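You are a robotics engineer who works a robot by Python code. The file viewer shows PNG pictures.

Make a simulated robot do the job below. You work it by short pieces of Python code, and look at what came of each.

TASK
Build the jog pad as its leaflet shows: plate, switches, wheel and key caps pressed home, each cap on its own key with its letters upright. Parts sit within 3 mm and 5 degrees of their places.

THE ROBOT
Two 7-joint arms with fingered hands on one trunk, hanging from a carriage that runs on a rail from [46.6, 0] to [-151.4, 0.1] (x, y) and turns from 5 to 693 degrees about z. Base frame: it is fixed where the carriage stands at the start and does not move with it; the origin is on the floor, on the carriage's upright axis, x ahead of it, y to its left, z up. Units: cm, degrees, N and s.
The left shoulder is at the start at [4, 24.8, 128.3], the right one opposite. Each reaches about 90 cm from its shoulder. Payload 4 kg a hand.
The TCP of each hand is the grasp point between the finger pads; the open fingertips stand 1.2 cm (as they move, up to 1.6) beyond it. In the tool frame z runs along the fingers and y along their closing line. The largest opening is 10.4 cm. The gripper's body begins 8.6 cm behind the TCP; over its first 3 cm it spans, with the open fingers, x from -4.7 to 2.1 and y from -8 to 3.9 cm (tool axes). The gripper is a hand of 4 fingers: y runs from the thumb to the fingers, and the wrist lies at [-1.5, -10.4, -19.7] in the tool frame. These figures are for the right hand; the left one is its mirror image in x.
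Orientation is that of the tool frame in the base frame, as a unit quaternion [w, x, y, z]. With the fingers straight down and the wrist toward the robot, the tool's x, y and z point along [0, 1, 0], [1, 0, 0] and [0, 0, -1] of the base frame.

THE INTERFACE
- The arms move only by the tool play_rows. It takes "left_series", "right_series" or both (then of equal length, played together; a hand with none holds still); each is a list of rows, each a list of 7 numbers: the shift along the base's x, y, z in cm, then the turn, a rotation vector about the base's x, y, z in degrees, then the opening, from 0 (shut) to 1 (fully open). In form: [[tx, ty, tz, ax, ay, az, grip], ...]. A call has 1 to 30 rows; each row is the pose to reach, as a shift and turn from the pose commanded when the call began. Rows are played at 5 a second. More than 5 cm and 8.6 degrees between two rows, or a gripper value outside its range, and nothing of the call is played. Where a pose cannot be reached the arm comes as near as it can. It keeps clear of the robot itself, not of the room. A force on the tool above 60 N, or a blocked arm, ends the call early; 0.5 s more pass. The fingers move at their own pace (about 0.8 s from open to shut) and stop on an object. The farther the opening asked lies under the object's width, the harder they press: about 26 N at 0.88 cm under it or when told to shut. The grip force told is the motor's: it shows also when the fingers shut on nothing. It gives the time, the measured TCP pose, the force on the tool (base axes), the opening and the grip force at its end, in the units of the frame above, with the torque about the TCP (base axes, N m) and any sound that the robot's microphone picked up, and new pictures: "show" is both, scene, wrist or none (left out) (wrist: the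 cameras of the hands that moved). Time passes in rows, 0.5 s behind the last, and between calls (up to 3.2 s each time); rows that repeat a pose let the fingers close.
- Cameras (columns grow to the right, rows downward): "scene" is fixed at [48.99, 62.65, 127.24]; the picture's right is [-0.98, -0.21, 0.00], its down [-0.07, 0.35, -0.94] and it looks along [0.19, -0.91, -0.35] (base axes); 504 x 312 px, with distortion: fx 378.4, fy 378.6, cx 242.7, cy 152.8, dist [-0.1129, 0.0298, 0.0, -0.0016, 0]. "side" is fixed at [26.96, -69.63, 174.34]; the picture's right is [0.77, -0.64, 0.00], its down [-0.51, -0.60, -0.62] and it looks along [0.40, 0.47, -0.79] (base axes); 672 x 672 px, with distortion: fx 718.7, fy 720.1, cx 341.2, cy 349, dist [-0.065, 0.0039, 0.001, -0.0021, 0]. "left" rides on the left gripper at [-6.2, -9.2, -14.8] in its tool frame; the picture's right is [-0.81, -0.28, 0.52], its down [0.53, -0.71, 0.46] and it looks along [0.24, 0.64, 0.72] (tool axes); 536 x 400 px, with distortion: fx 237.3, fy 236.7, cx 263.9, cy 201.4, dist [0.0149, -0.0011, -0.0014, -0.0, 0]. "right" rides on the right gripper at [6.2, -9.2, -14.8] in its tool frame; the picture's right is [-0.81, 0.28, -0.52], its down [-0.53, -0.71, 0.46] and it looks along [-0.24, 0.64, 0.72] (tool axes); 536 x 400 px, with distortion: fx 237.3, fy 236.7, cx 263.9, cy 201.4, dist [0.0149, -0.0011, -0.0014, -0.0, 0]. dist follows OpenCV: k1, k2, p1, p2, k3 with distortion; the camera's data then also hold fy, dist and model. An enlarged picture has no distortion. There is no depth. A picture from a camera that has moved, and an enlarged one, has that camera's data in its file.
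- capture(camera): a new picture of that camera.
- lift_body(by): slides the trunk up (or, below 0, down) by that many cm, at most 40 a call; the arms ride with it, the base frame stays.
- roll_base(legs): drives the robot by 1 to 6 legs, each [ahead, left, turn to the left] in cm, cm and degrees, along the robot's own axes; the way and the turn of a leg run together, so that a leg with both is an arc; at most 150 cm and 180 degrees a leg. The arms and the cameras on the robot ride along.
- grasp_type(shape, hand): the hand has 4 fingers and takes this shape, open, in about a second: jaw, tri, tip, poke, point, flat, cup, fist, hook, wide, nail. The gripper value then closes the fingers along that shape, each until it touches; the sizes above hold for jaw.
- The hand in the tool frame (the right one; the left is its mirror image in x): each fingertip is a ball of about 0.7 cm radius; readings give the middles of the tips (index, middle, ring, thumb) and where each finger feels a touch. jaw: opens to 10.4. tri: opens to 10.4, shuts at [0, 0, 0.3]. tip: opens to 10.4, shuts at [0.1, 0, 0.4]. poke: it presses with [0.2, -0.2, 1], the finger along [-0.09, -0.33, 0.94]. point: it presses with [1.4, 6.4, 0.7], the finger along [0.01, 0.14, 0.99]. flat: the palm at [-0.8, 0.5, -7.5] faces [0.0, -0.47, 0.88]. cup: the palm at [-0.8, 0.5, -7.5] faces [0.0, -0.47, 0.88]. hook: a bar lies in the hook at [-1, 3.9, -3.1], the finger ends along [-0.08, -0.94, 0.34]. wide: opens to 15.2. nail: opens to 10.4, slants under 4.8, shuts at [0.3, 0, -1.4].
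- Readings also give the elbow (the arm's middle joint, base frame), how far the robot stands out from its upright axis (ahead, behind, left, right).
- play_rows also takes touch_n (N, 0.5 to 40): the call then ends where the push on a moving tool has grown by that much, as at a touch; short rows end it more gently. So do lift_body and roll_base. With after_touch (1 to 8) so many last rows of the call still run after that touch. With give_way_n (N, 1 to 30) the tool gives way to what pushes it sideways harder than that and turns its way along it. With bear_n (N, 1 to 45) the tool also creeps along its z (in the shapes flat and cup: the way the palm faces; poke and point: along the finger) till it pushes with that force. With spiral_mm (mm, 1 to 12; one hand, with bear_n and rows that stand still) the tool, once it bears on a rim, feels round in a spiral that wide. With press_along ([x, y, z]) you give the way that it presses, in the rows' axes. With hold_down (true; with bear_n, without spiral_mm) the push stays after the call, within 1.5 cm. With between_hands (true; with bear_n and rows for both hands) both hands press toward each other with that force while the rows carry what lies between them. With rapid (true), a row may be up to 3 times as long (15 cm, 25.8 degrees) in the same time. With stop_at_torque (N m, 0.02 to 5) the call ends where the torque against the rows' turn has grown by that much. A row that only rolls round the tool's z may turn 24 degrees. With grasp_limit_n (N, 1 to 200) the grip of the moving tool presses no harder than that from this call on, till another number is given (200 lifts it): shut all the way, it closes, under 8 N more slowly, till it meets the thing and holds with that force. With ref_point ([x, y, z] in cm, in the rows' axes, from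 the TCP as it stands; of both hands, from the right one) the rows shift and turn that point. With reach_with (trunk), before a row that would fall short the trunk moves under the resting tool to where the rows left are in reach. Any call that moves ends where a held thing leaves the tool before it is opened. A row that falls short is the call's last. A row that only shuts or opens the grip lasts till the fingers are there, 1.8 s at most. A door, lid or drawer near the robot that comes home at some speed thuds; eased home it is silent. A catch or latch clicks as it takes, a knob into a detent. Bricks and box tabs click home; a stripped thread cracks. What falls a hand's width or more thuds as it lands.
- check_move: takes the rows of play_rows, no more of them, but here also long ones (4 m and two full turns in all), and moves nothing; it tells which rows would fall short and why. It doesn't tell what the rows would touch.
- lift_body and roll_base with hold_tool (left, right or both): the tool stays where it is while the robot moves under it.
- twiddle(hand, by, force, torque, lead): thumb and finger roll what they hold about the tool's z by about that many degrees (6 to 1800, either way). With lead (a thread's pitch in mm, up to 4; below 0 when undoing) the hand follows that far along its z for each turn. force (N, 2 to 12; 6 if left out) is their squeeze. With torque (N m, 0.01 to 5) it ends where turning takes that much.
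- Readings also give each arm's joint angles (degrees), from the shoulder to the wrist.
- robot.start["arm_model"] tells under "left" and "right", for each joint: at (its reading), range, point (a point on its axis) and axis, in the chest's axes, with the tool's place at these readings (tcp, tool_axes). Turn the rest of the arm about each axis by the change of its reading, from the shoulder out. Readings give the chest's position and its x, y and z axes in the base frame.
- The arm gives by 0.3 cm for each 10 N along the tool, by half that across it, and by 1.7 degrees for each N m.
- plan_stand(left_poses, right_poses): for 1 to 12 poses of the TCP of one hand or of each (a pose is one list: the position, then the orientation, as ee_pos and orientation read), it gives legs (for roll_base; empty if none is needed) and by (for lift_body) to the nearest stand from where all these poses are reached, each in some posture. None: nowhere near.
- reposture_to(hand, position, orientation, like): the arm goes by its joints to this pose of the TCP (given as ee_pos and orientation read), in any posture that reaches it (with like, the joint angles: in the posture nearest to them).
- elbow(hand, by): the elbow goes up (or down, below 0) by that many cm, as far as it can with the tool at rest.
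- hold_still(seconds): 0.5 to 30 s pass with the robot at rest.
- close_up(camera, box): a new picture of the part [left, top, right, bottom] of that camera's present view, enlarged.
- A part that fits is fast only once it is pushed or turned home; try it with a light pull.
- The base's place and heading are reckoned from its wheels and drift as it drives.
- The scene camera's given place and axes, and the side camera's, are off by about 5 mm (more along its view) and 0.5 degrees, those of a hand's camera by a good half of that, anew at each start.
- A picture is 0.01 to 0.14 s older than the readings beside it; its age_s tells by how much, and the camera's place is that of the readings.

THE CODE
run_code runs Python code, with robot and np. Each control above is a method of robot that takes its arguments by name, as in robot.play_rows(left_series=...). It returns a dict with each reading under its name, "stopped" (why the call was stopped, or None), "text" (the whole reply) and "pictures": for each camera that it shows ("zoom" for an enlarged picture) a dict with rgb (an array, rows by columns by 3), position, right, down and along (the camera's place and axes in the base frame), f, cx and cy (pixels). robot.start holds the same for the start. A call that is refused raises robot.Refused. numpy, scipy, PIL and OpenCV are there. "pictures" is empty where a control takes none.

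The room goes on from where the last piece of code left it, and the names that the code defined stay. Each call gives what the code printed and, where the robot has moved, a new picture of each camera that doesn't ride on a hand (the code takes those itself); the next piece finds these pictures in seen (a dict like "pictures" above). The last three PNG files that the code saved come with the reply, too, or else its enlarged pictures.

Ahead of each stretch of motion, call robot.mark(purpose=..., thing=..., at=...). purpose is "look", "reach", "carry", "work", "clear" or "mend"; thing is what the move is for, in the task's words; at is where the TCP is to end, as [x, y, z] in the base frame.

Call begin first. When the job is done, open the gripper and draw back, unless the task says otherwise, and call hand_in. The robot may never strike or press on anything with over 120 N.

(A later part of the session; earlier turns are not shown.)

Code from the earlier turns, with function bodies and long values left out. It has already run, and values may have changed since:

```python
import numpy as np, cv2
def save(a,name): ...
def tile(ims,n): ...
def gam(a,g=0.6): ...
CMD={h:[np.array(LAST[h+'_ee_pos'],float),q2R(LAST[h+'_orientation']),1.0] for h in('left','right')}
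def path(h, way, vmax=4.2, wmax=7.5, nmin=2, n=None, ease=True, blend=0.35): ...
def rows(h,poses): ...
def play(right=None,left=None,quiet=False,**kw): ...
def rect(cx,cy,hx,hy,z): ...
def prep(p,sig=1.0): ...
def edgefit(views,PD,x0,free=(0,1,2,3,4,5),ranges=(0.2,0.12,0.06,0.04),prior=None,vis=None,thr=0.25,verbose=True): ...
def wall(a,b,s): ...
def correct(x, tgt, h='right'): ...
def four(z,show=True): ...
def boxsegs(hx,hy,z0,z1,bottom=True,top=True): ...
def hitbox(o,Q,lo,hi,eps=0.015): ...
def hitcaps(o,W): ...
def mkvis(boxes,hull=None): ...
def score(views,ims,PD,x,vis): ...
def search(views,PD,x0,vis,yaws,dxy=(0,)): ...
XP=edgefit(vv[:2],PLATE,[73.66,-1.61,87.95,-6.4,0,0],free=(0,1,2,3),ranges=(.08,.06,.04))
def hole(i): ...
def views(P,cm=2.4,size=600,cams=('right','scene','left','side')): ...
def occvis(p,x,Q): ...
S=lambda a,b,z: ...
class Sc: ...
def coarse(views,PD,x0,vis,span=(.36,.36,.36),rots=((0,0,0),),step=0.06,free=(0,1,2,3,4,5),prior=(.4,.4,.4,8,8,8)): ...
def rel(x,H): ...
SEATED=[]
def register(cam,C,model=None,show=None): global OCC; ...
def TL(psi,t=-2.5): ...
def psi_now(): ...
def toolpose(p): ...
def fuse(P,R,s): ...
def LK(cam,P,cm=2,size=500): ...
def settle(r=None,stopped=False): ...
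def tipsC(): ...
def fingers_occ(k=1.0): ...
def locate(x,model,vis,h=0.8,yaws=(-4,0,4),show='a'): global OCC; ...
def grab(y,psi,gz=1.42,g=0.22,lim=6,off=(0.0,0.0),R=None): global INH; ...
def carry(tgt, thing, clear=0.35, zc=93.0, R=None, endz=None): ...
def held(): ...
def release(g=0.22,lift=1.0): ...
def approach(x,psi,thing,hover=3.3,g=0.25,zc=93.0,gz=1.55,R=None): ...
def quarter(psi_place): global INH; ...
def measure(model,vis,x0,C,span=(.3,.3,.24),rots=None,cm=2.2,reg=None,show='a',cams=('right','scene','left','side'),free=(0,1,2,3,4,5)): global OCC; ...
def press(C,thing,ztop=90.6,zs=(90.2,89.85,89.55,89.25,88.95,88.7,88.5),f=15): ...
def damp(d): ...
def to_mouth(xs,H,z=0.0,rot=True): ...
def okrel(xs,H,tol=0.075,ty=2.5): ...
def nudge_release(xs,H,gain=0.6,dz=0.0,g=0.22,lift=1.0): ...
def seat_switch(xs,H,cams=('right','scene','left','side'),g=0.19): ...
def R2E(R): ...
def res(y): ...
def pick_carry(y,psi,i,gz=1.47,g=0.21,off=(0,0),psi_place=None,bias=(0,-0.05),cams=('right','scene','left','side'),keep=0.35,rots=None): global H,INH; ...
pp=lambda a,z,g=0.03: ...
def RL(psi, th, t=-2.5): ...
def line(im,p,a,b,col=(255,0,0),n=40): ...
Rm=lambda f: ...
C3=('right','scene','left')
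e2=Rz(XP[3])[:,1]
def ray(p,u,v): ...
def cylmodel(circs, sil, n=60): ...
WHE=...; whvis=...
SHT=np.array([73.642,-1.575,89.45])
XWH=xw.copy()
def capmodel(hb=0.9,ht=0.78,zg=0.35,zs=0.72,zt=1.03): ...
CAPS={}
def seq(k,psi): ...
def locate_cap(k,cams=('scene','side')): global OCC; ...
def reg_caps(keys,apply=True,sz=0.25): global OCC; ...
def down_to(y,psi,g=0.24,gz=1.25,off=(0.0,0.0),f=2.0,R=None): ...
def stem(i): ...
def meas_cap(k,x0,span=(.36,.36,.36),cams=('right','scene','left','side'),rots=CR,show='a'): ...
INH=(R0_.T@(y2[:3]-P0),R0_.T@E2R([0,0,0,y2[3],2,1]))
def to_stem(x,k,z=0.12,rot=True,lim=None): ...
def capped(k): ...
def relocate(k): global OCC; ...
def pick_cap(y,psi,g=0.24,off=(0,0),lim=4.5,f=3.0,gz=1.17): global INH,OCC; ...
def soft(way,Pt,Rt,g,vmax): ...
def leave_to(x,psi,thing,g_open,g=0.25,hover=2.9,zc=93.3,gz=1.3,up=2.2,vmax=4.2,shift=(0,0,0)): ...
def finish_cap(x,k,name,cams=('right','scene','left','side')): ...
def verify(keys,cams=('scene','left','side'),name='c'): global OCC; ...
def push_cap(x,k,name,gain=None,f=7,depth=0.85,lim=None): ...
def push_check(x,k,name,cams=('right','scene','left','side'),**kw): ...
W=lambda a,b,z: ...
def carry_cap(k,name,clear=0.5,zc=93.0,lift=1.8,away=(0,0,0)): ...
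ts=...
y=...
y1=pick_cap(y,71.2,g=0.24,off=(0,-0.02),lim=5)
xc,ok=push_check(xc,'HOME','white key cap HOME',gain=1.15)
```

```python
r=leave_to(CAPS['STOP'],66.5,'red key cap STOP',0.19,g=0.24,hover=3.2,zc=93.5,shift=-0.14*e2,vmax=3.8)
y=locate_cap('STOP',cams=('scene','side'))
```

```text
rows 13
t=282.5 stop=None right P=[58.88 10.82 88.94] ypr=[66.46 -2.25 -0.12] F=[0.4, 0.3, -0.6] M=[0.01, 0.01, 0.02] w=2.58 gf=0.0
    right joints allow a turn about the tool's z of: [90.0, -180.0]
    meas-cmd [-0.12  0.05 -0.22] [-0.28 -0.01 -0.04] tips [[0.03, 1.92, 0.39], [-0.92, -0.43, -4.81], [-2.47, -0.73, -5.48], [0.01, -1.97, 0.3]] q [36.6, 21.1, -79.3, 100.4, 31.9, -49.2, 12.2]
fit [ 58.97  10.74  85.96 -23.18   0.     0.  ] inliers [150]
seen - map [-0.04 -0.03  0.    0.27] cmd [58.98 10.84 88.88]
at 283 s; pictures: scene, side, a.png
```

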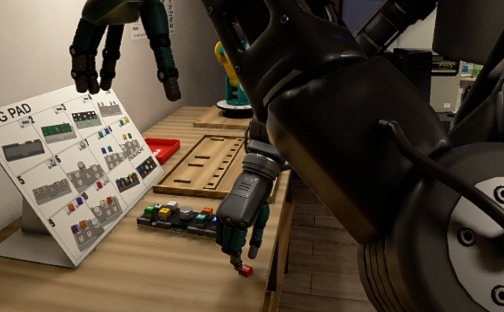

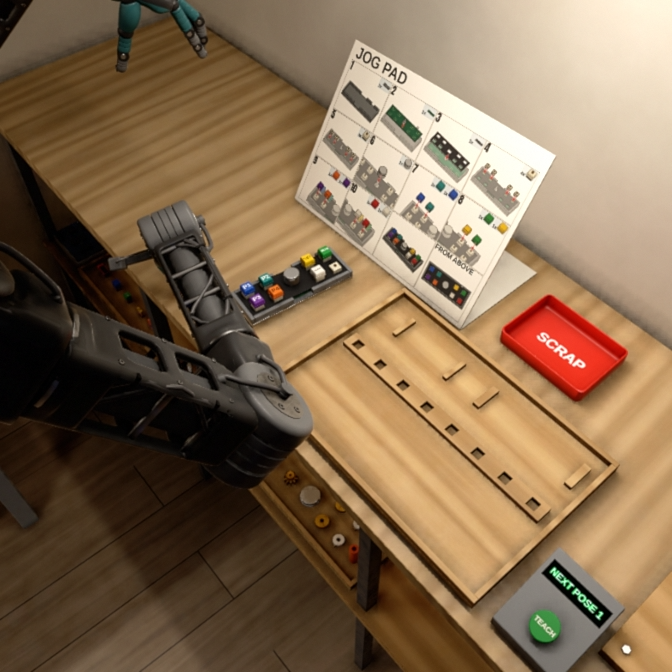

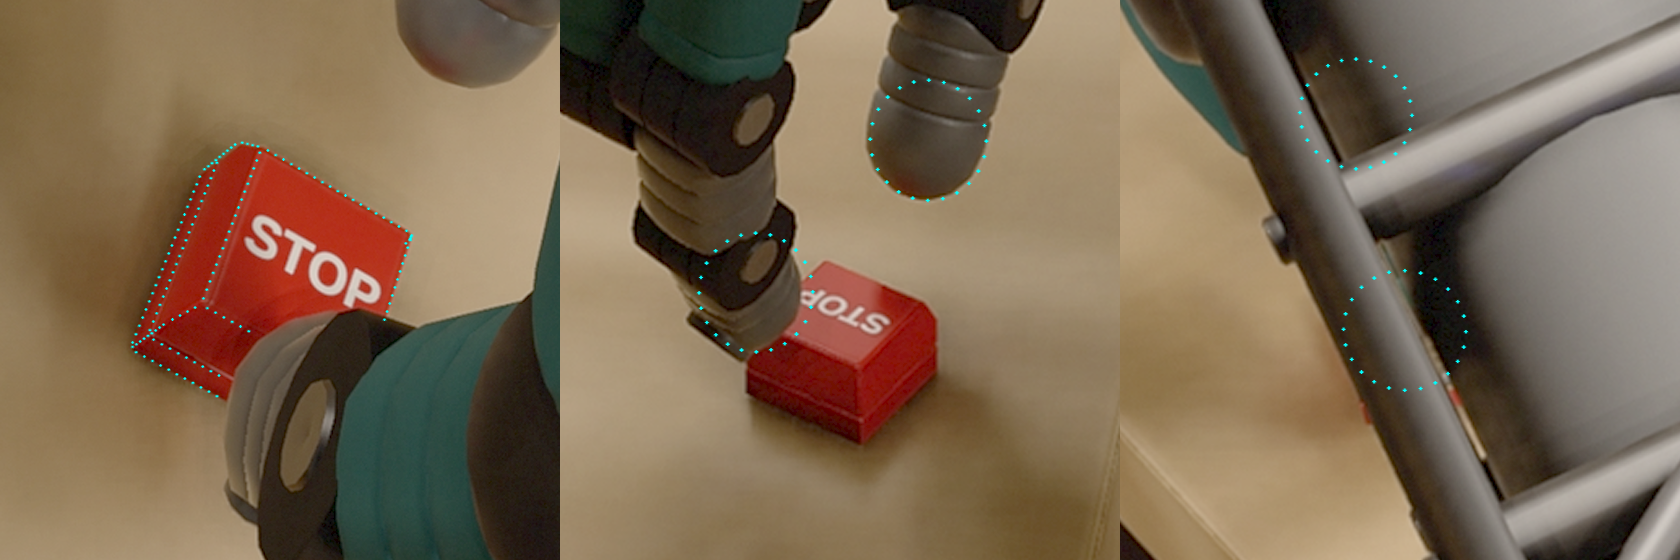

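```python
y1=pick_cap(y,66.7,g=0.24,lim=5)
if y1 is not None and abs(INH[0][0]-0.1)<0.3:
    r=carry_cap('STOP','red key cap STOP',clear=0.55,lift=2.2,zc=93.3);xc=meas_cap('STOP',held(),cams=C3)
```

```text
t=283.7 stop=None right P=[58.8  10.77 87.23] ypr=[66.46 -2.22 -0.  ] F=[0.3, 0.7, 3.1] M=[-0.03, 0.01, 0.0] w=2.59 gf=0.1
    right_touch: [-, -, -, [0.36, -2.33, 1.14]]
    right joints allow a turn about the tool's z of: [90.0, -180.0]
    meas-cmd [-0.22  0.05  0.1 ] [-0.25  0.11 -0.24] tips [[0.03, 1.92, 0.39], [-0.92, -0.43, -4.81], [-2.47, -0.73, -5.48], [0.01, -1.97, 0.3]] q [35.6, 20.7, -79.8, 98.0, 31.4, -47.1, 11.5]
t=284.9 stop=None right P=[58.93 10.78 87.27] ypr=[66.46 -2.25 -0.12] F=[-0.2, -0.7, 3.3] M=[-0.03, 0.04, 0.02] w=1.29 gf=5.2
    left_mean force: [-0.13, 0.2, -0.02]
    right_mean force: [-0.53, -0.53, 2.98]
    right_touch: [[0.1, 0.76, 0.46], -, -, [0.03, -1.29, 0.7]]
    right joints allow a turn about the tool's z of: [90.0, -180.0]
    meas-cmd [-0.09  0.06  0.01] [-0.28 -0.01 -0.24] tips [[0.08, 1.24, 0.43], [-0.97, -0.34, -5.0], [-2.54, -0.63, -5.73], [0.01, -1.62, 0.3]] q [35.7, 20.7, -79.8, 98.0, 31.4, -47.2, 11.5]
fit [ 58.96  10.63  85.96 -22.13  -0.69  -0.08] inliers [129]
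[-0.01 -0.12  0.    1.06 -0.69 -0.08]
in hand [ 0.02 -0.17  1.29]
rows 13
t=287.9 stop=None right P=[80.87 -3.97 90.79] ypr=[81.84 -2.61  0.53] F=[0.1, 1.0, -0.2] M=[0.02, 0.04, -0.01] w=1.11 gf=5.1
    right_touch: [[0.11, 0.81, 0.62], -, -, [-0.03, -1.03, 0.63]]
    right joints allow a turn about the tool's z of: [180.0, -30.0]
    meas-cmd [-0.01  0.01 -0.2 ] [ 0.02 -0.17 -0.26] tips [[0.08, 1.24, 0.43], [-0.88, -0.18, -5.55], [-2.48, -0.54, -6.5], [-0.01, -1.56, 0.29]] q [53.3, 20.8, -68.9, 59.6, 92.2, -53.9, -60.3]
right reg [-0.   -0.05  0.14 -0.08]; left [ 0.02 -0.  ]; fit [80.91 -4.08 89.38 -6.92  0.72 -0.81] inliers [102, 128, 129]
rel stem [0.07 0.   0.32] yaw -0.2 pitch 0.7 roll -0.8 below TCP 1.51
at 288 s; pictures: scene, side, b.png, a.png
```

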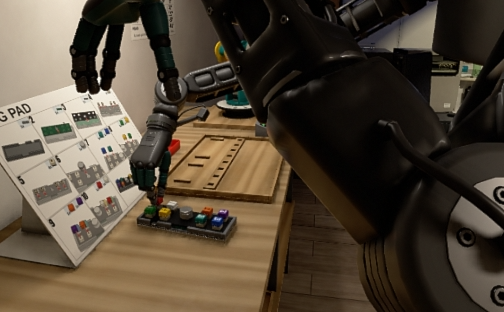

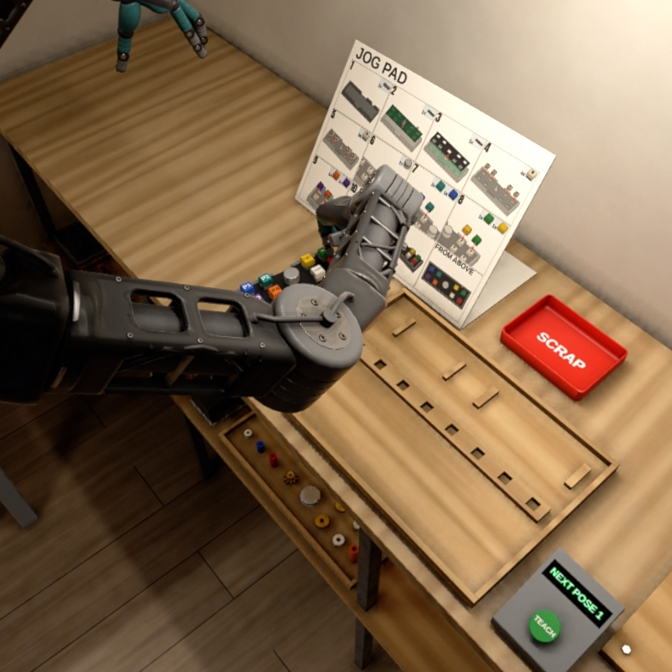

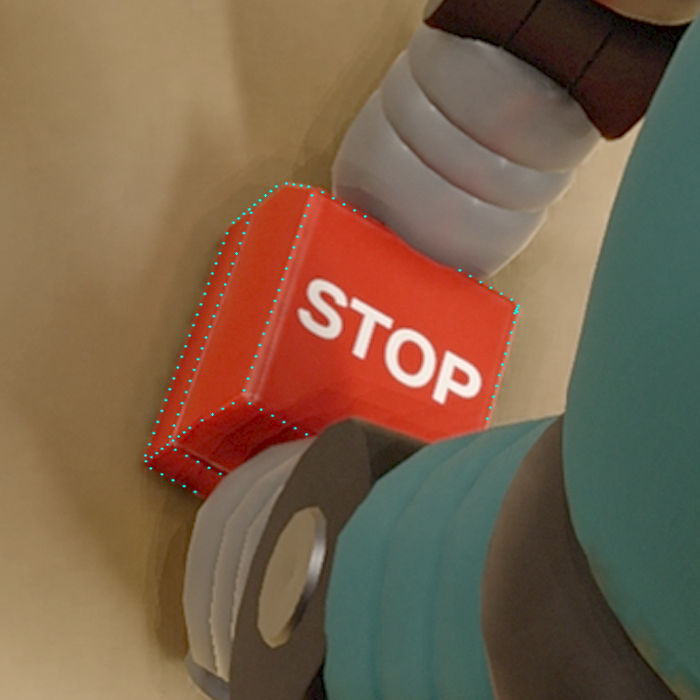

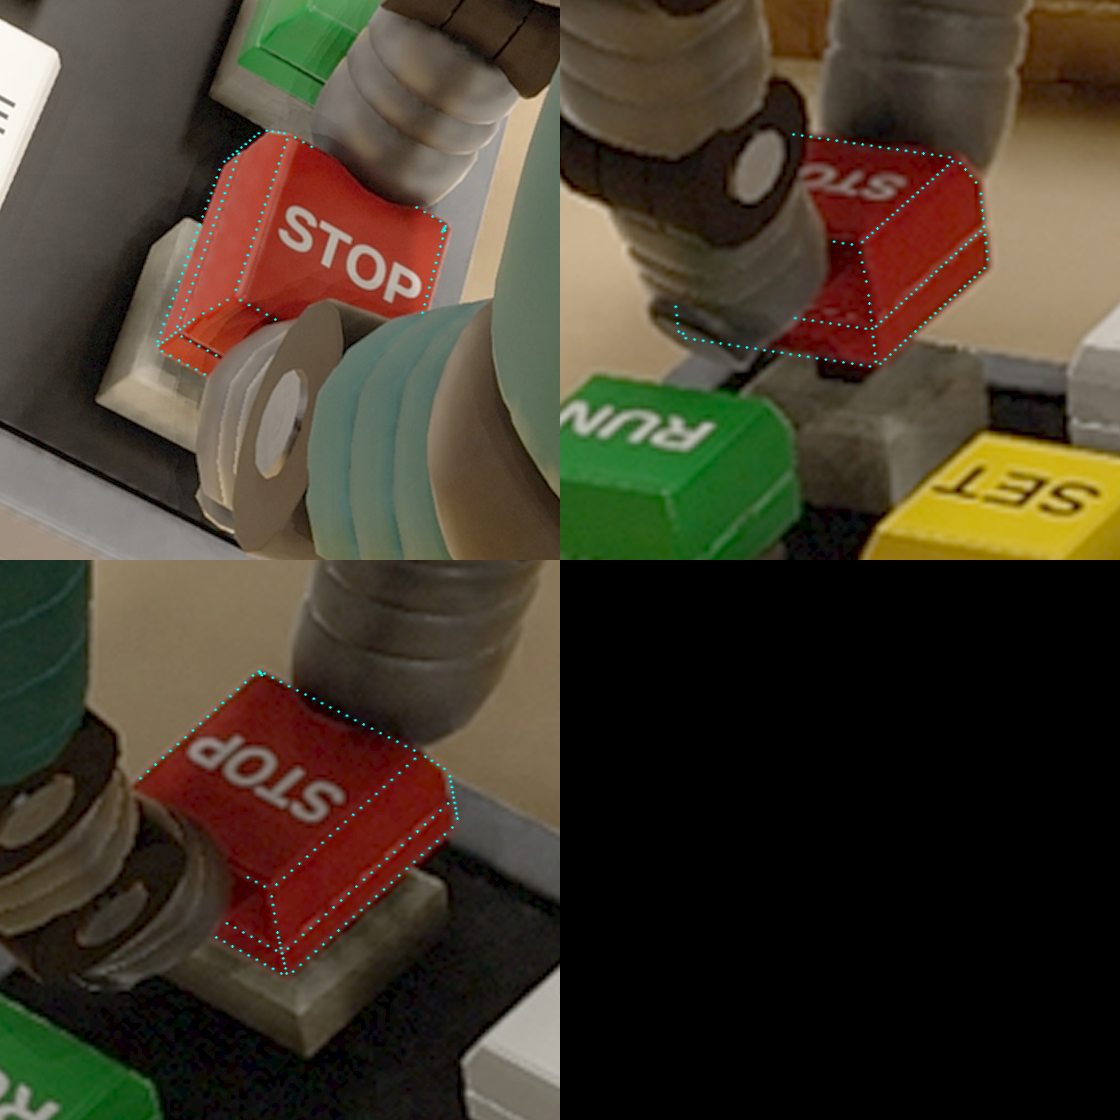

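```python
xc,ok=push_check(xc,'STOP','red key cap STOP',cams=C3)
```

```text
t=289.6 stop=None right P=[80.86 -3.97 90.17] ypr=[82.42 -3.44  0.11] F=[0.8, -1.2, 4.0] M=[0.01, 0.01, -0.01] w=1.13 gf=4.6
    right_touch: [[0.18, 0.77, 0.6], -, -, [-0.01, -0.93, 0.44]]
    right joints allow a turn about the tool's z of: [180.0, -30.0]
    heard: snap
    meas-cmd [-0.02  0.09  0.29] [0.18 0.02 0.38] tips [[0.08, 1.24, 0.43], [-0.88, -0.18, -5.55], [-2.48, -0.54, -6.5], [-0.01, -1.56, 0.29]] q [52.4, 20.5, -68.3, 58.8, 92.7, -53.4, -62.4]
right reg [-0.02 -0.01  0.33  0.07]; left [ 0.02 -0.  ]; fit [80.84 -4.05 88.75 -6.96  1.56 -0.77] inliers [72, 117, 133]
rel stem [ 0.    0.02 -0.31] yaw -0.3 pitch 1.6 roll -0.8 below TCP 1.46
STOP snap True
at 290 s; pictures: scene, side, a.png
```

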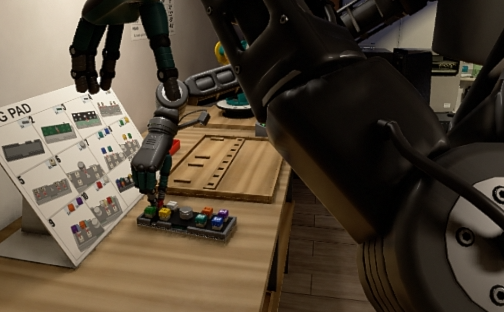

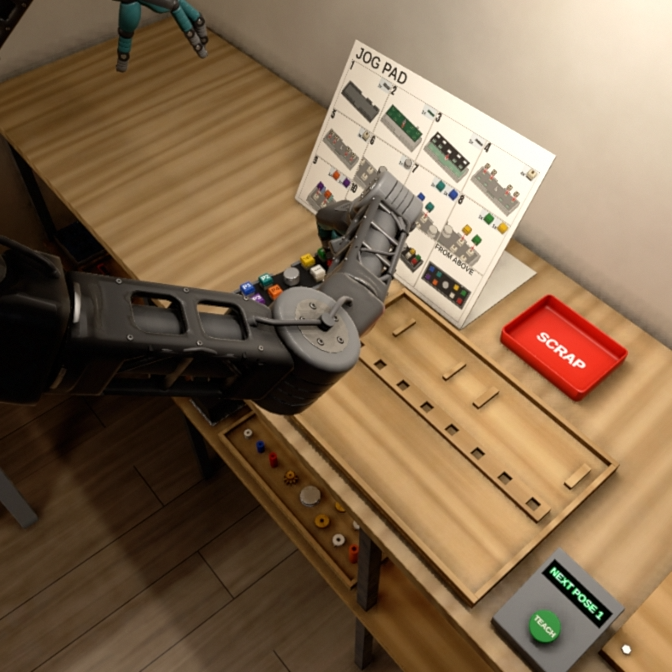

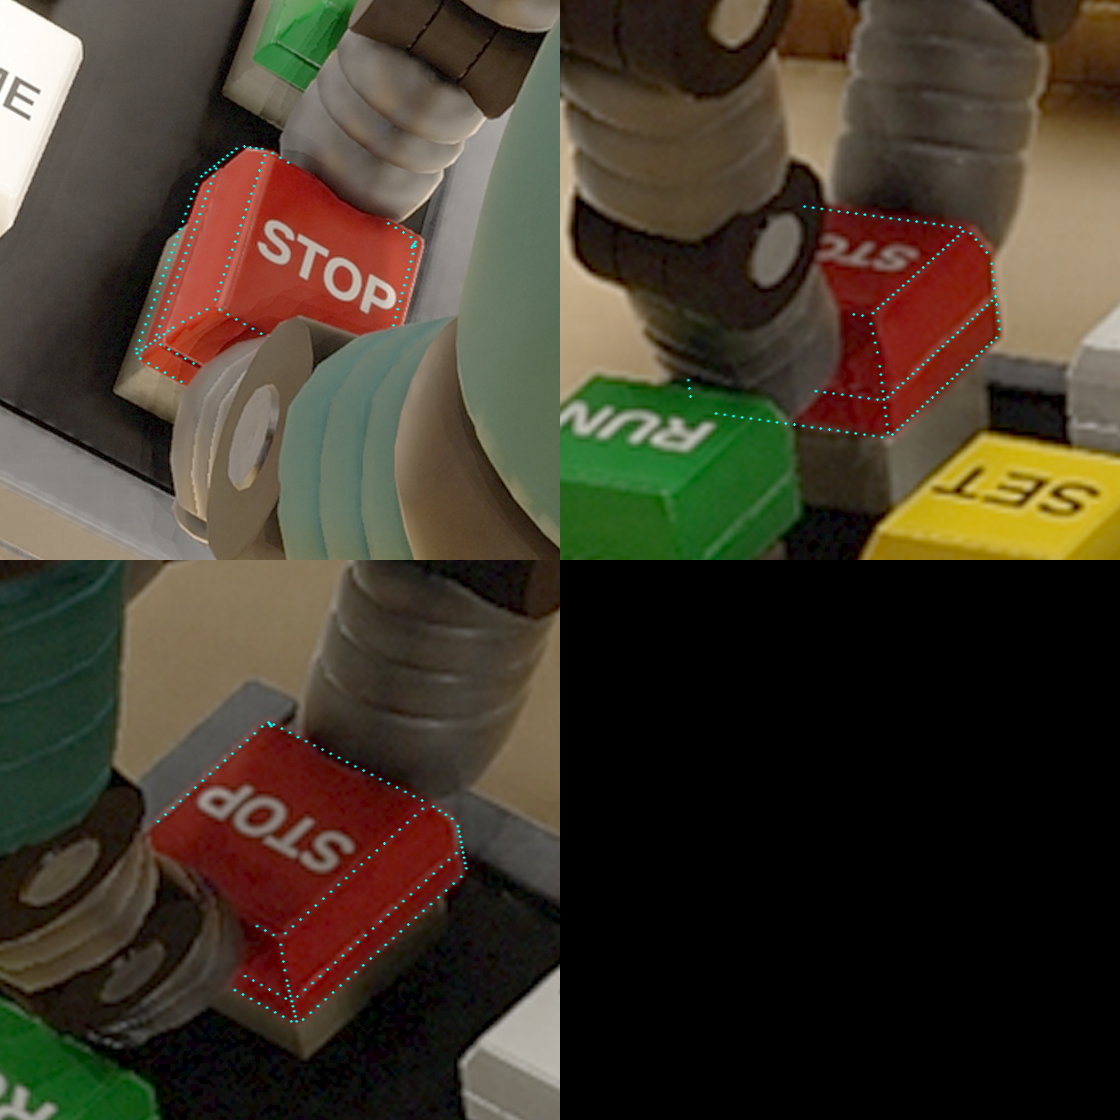

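```python
Pe=np.array([66,-35,103.]);robot.mark(purpose='clear',thing='jog pad',at=[66,-35,103])
P0,R0_,g0=CMD['right'];sh=-0.23*e2;Ps=P0+[0,0,.3]+sh
head=[(P0+[0,0,.12]+sh*.5,R0_,0.16),(Ps,R0_,0.19)];CMD['right']=[Ps,R0_,0.19]
ps=head+path('right',[(Ps+[0,0,2.2],None,0.19),(Ps+[-1,-2,6],None,0.25),(Pe,TL(60),1.0)]);CMD['right']=[P0,R0_,g0]
r=play(ps);settle(stopped=True)
verify(['P1','P2','SET','RUN'],name='a');verify(['P3','P4','HOME','STOP'],name='b')
OCC=[(x[:3]+[0,0,.8],x[:3]+[0,0,h],0.95) for x,h in SEATED[:8]]
v=views(SHT,2.4,500,('scene','left','side'));xw=edgefit(v,WHE,XWH,free=(0,1,2,4,5),ranges=(.1,.06,.035),vis=whvis);print('wheel - shaft top',xw[:3]-SHT)
p=LK('side',XP[:3]+[0,0,1],11.5,1100);q=LK('side',[94,-17,94],13,1100)
save(tile([cv2.resize(i['rgb'],(900,900),interpolation=cv2.INTER_AREA) for i in(p,q)],2),'c')
```

```text
t=292.6 stop=None right P=[ 65.9  -34.9  102.73] ypr=[60.09 -2.47  0.07] F=[0.3, -0.7, 0.3] M=[0.02, 0.01, 0.0] w=9.01 gf=0.0
    right joints allow a turn about the tool's z of: [20.0, -150.0]
    meas-cmd [-0.1   0.1  -0.27] [0.01 0.07 0.09] tips [[0.08, 5.75, 0.11], [-0.81, -0.44, -4.72], [-2.44, -0.76, -5.48], [0.05, -5.89, 0.06]] q [37.0, 86.0, -58.3, 110.1, 112.3, -42.2, -53.8]
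P1 rel hole [-0.    0.03  0.88] yaw -0.3 pitch -0.2 roll -0.2
P2 rel hole [0.01 0.03 0.87] yaw 0.2 pitch -0.2 roll -0.4
SET rel hole [0.02 0.03 0.87] yaw -1.7 pitch -0.5 roll 0.2
RUN rel hole [0.03 0.03 0.87] yaw 0.5 pitch -0.3 roll 0.3
P3 rel hole [-0.01  0.01  0.88] yaw 1.4 pitch -0.1 roll -0.4
P4 rel hole [0.   0.03 0.87] yaw -0.3 pitch -0.0 roll 0.2
HOME rel hole [0.02 0.02 0.87] yaw 0.2 pitch -0.6 roll -0.0
STOP rel hole [0.03 0.02 0.87] yaw 0.0 pitch -0.6 roll -0.0
fit [73.65 -1.59 88.44  0.    0.09 -1.9 ] inliers [117, 105, 105]
wheel - shaft top [ 0.01 -0.01 -1.01]
at 304 s; pictures: scene, side, a.png, b.png, c.png
```

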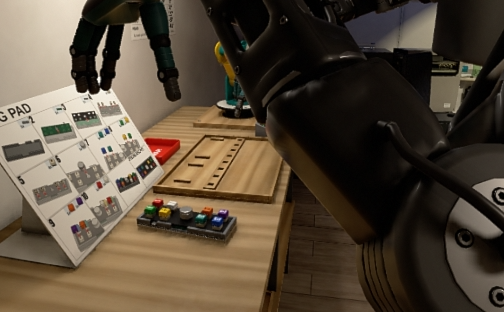

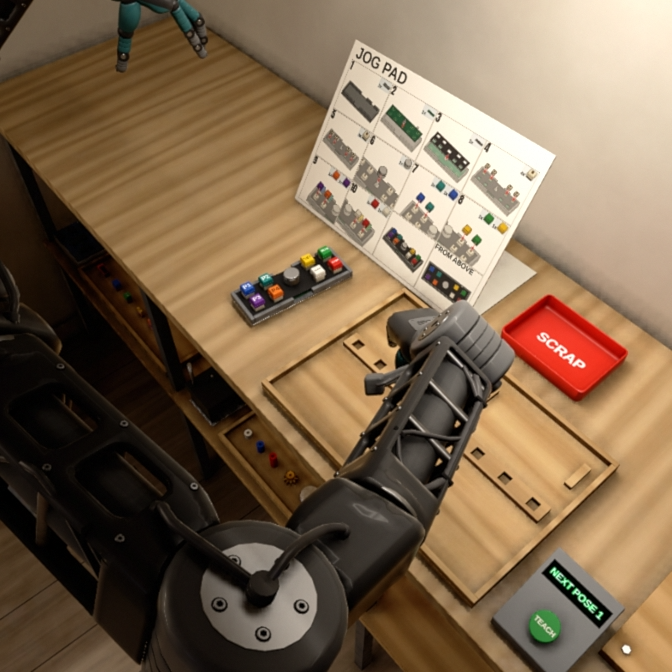

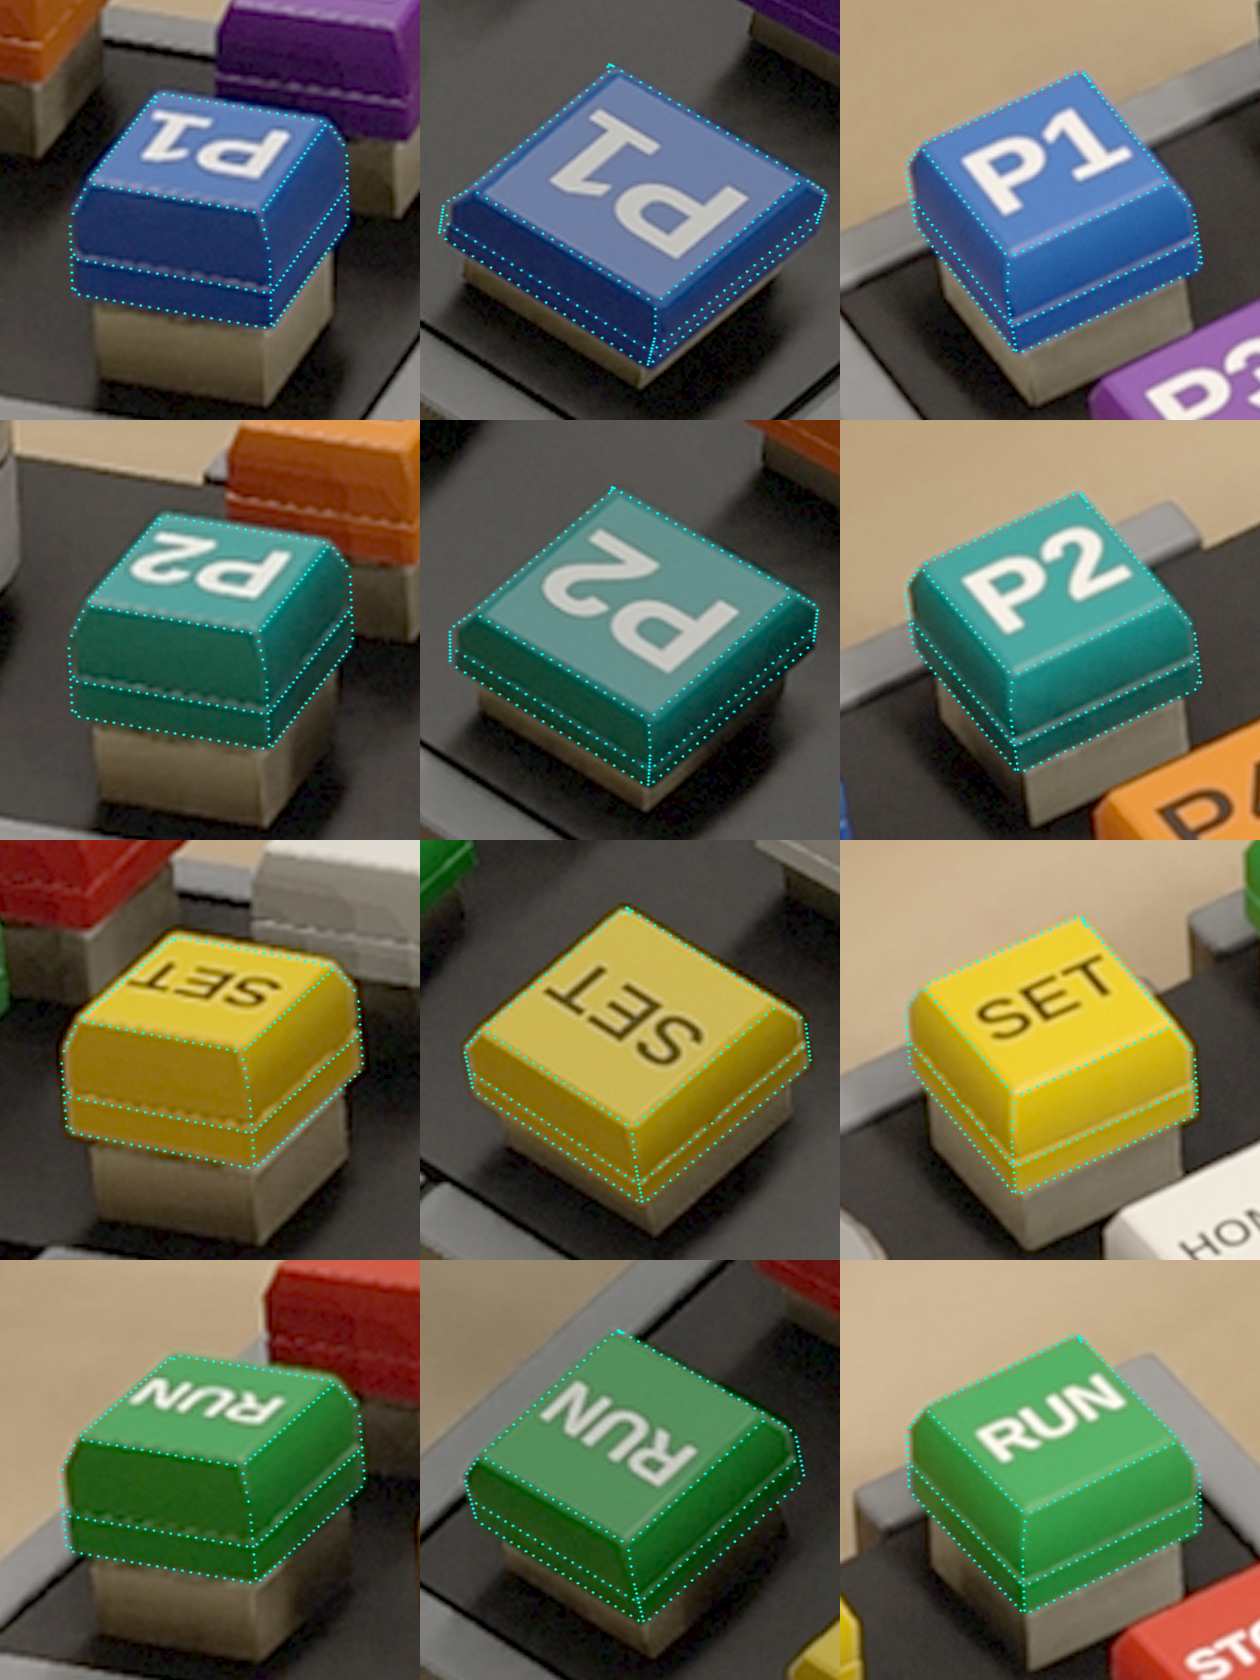

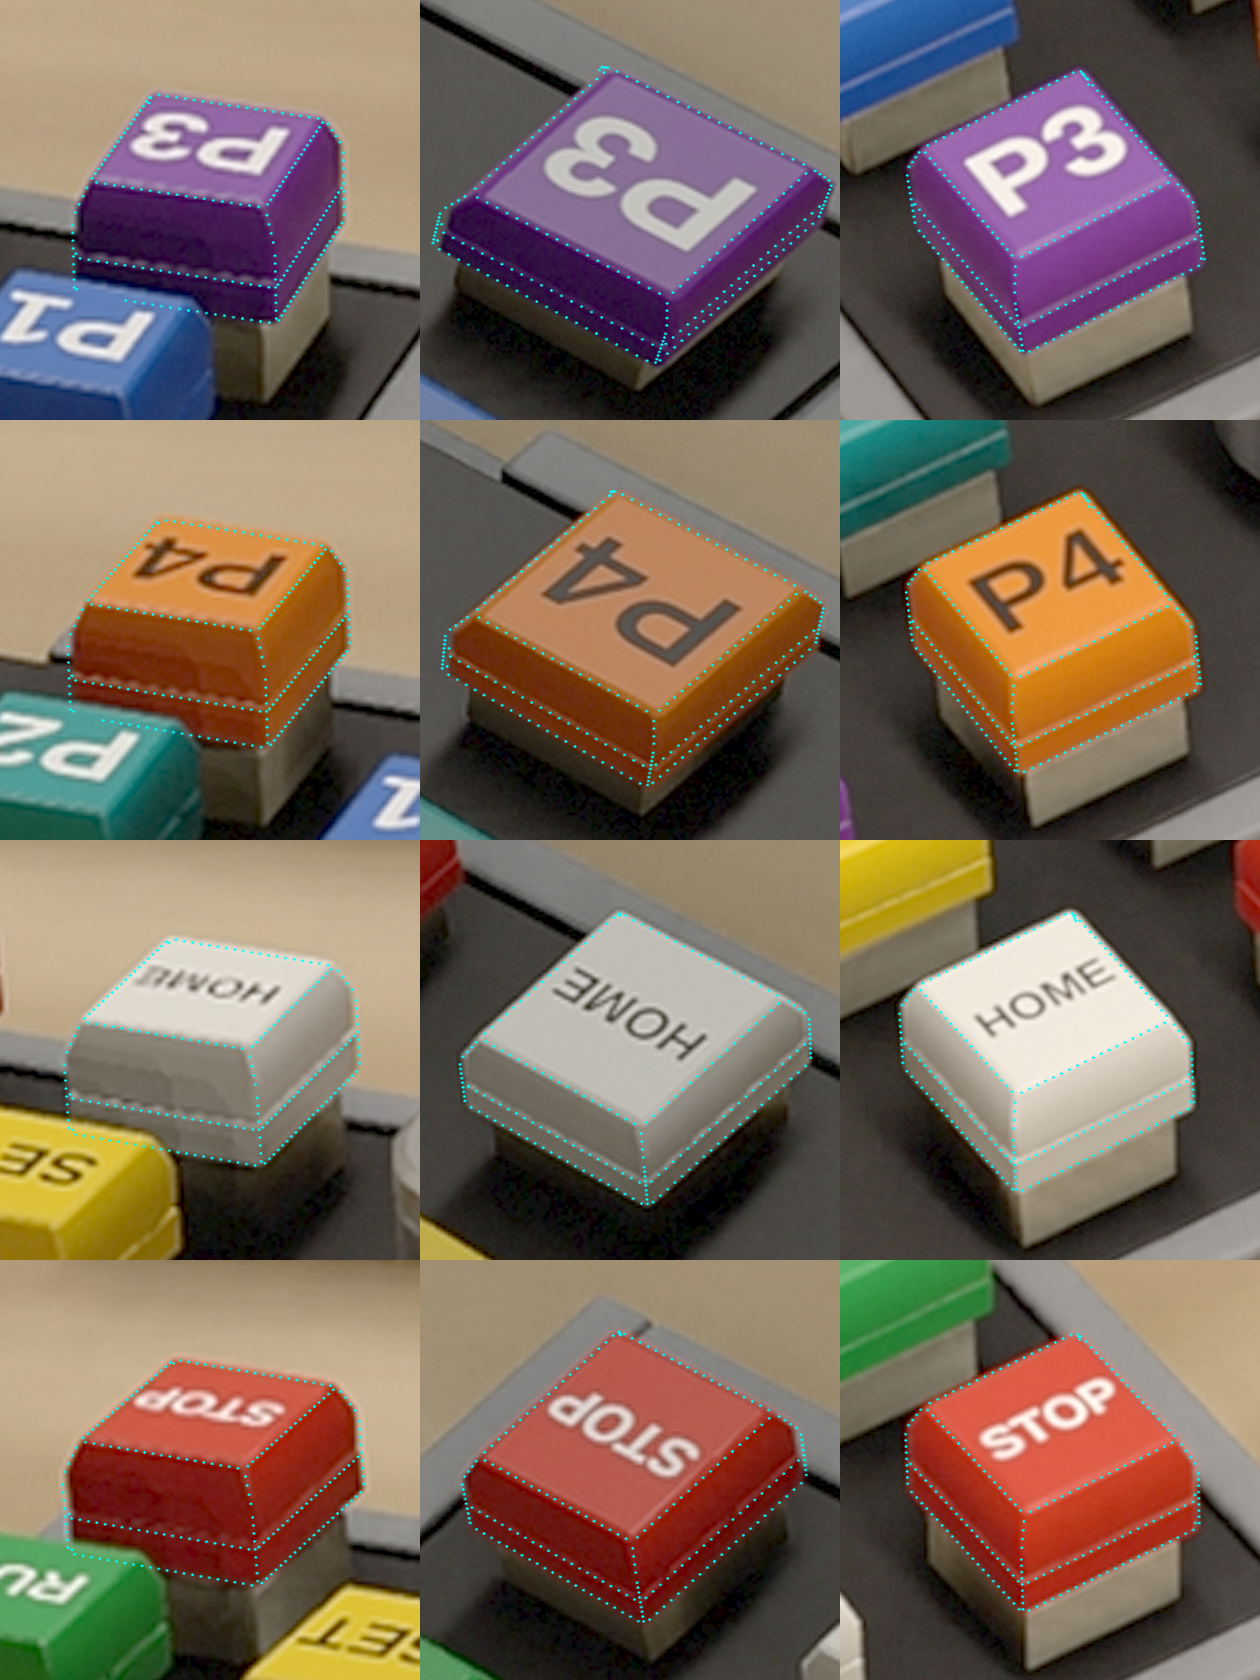

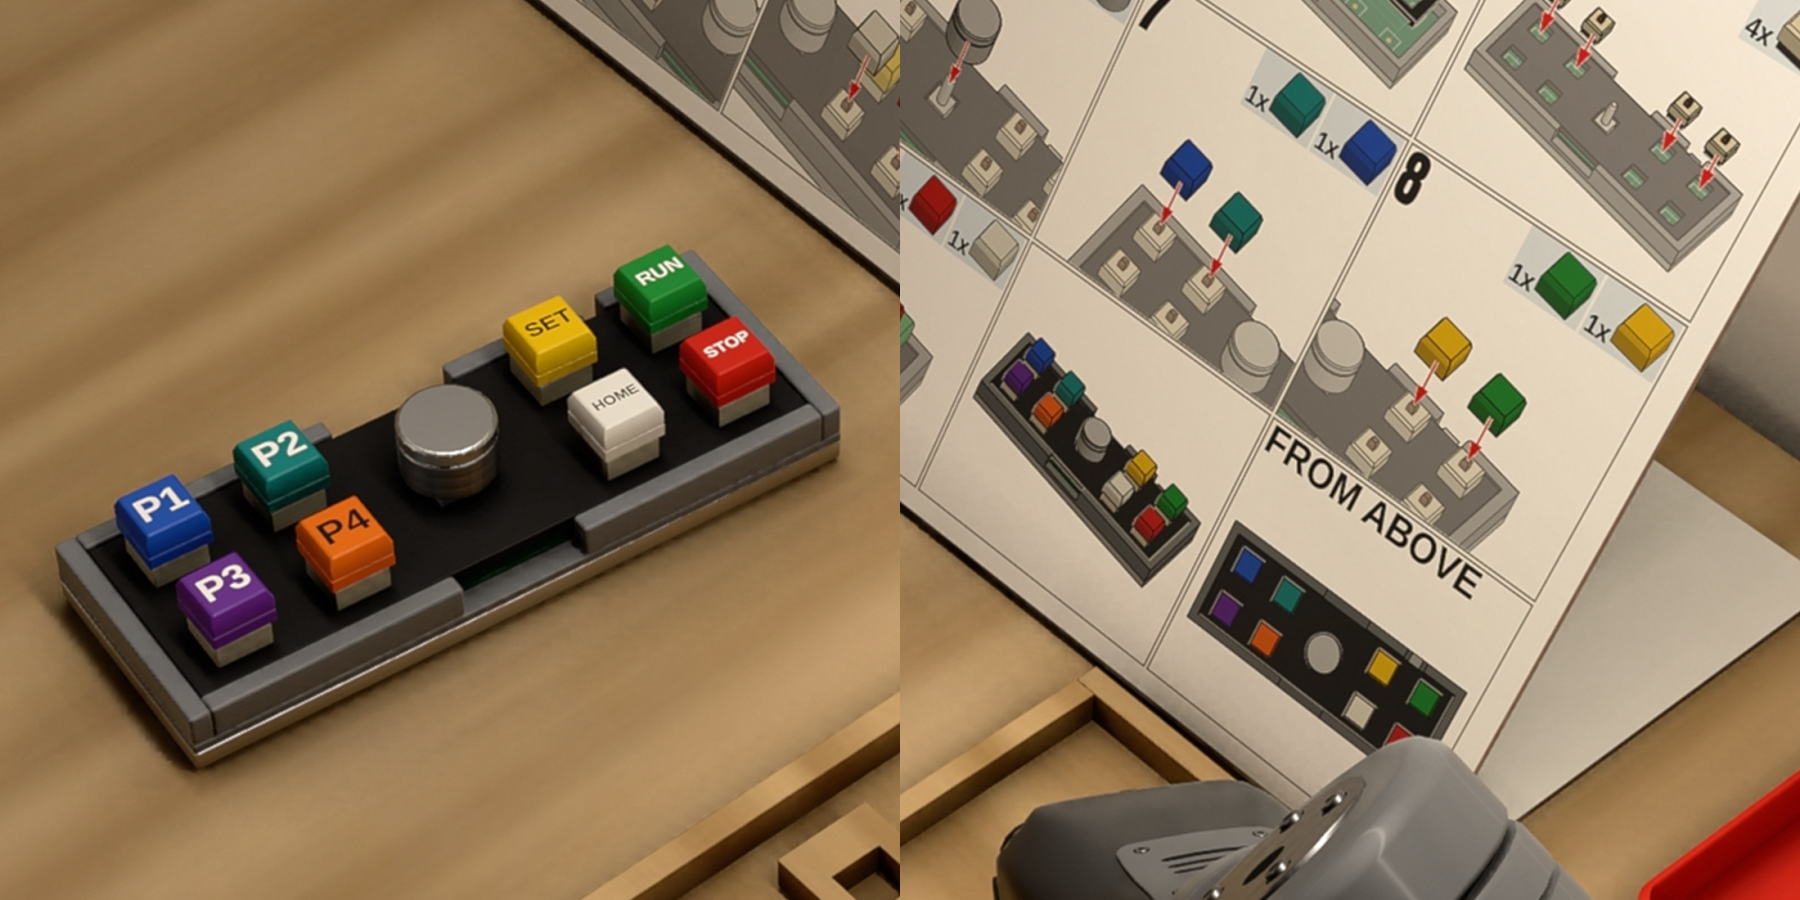

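```python
a=robot.start['pictures'];n={c:robot.capture(camera=c)['pictures'][c] for c in('scene','side')}
ims=[]
for c in('side','scene'):
    if c in a: ims+=[a[c]['rgb'],n[c]['rgb']]
save(tile(ims,2),'a')
p=LK('scene',[78,-80,98],25,800);save(gam(p['rgb'],.8),'b')
```

```text
at 308 s; pictures: a.png, b.png
```

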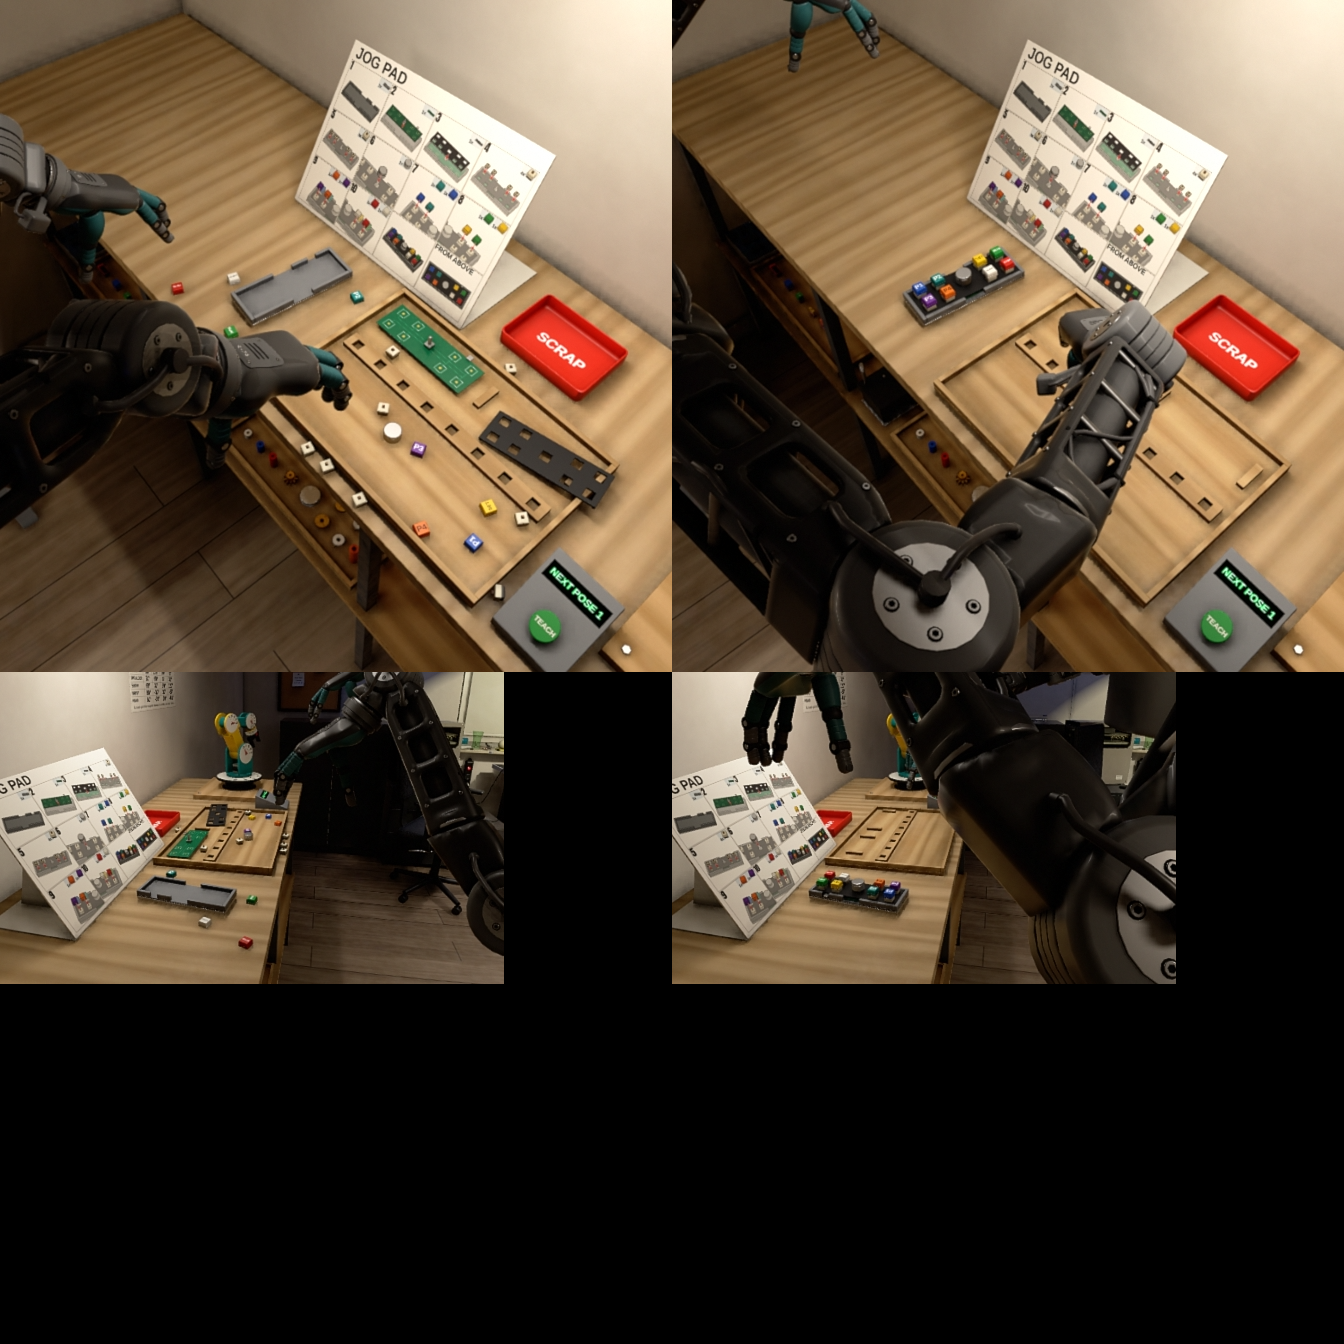

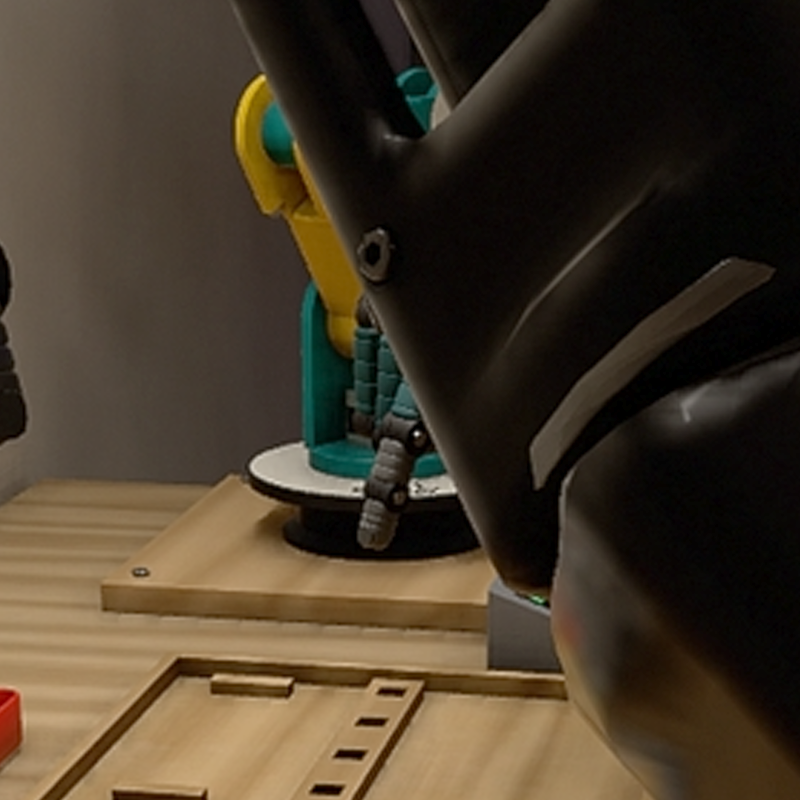

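Request:
hand_in()

```text
Handed in.
```

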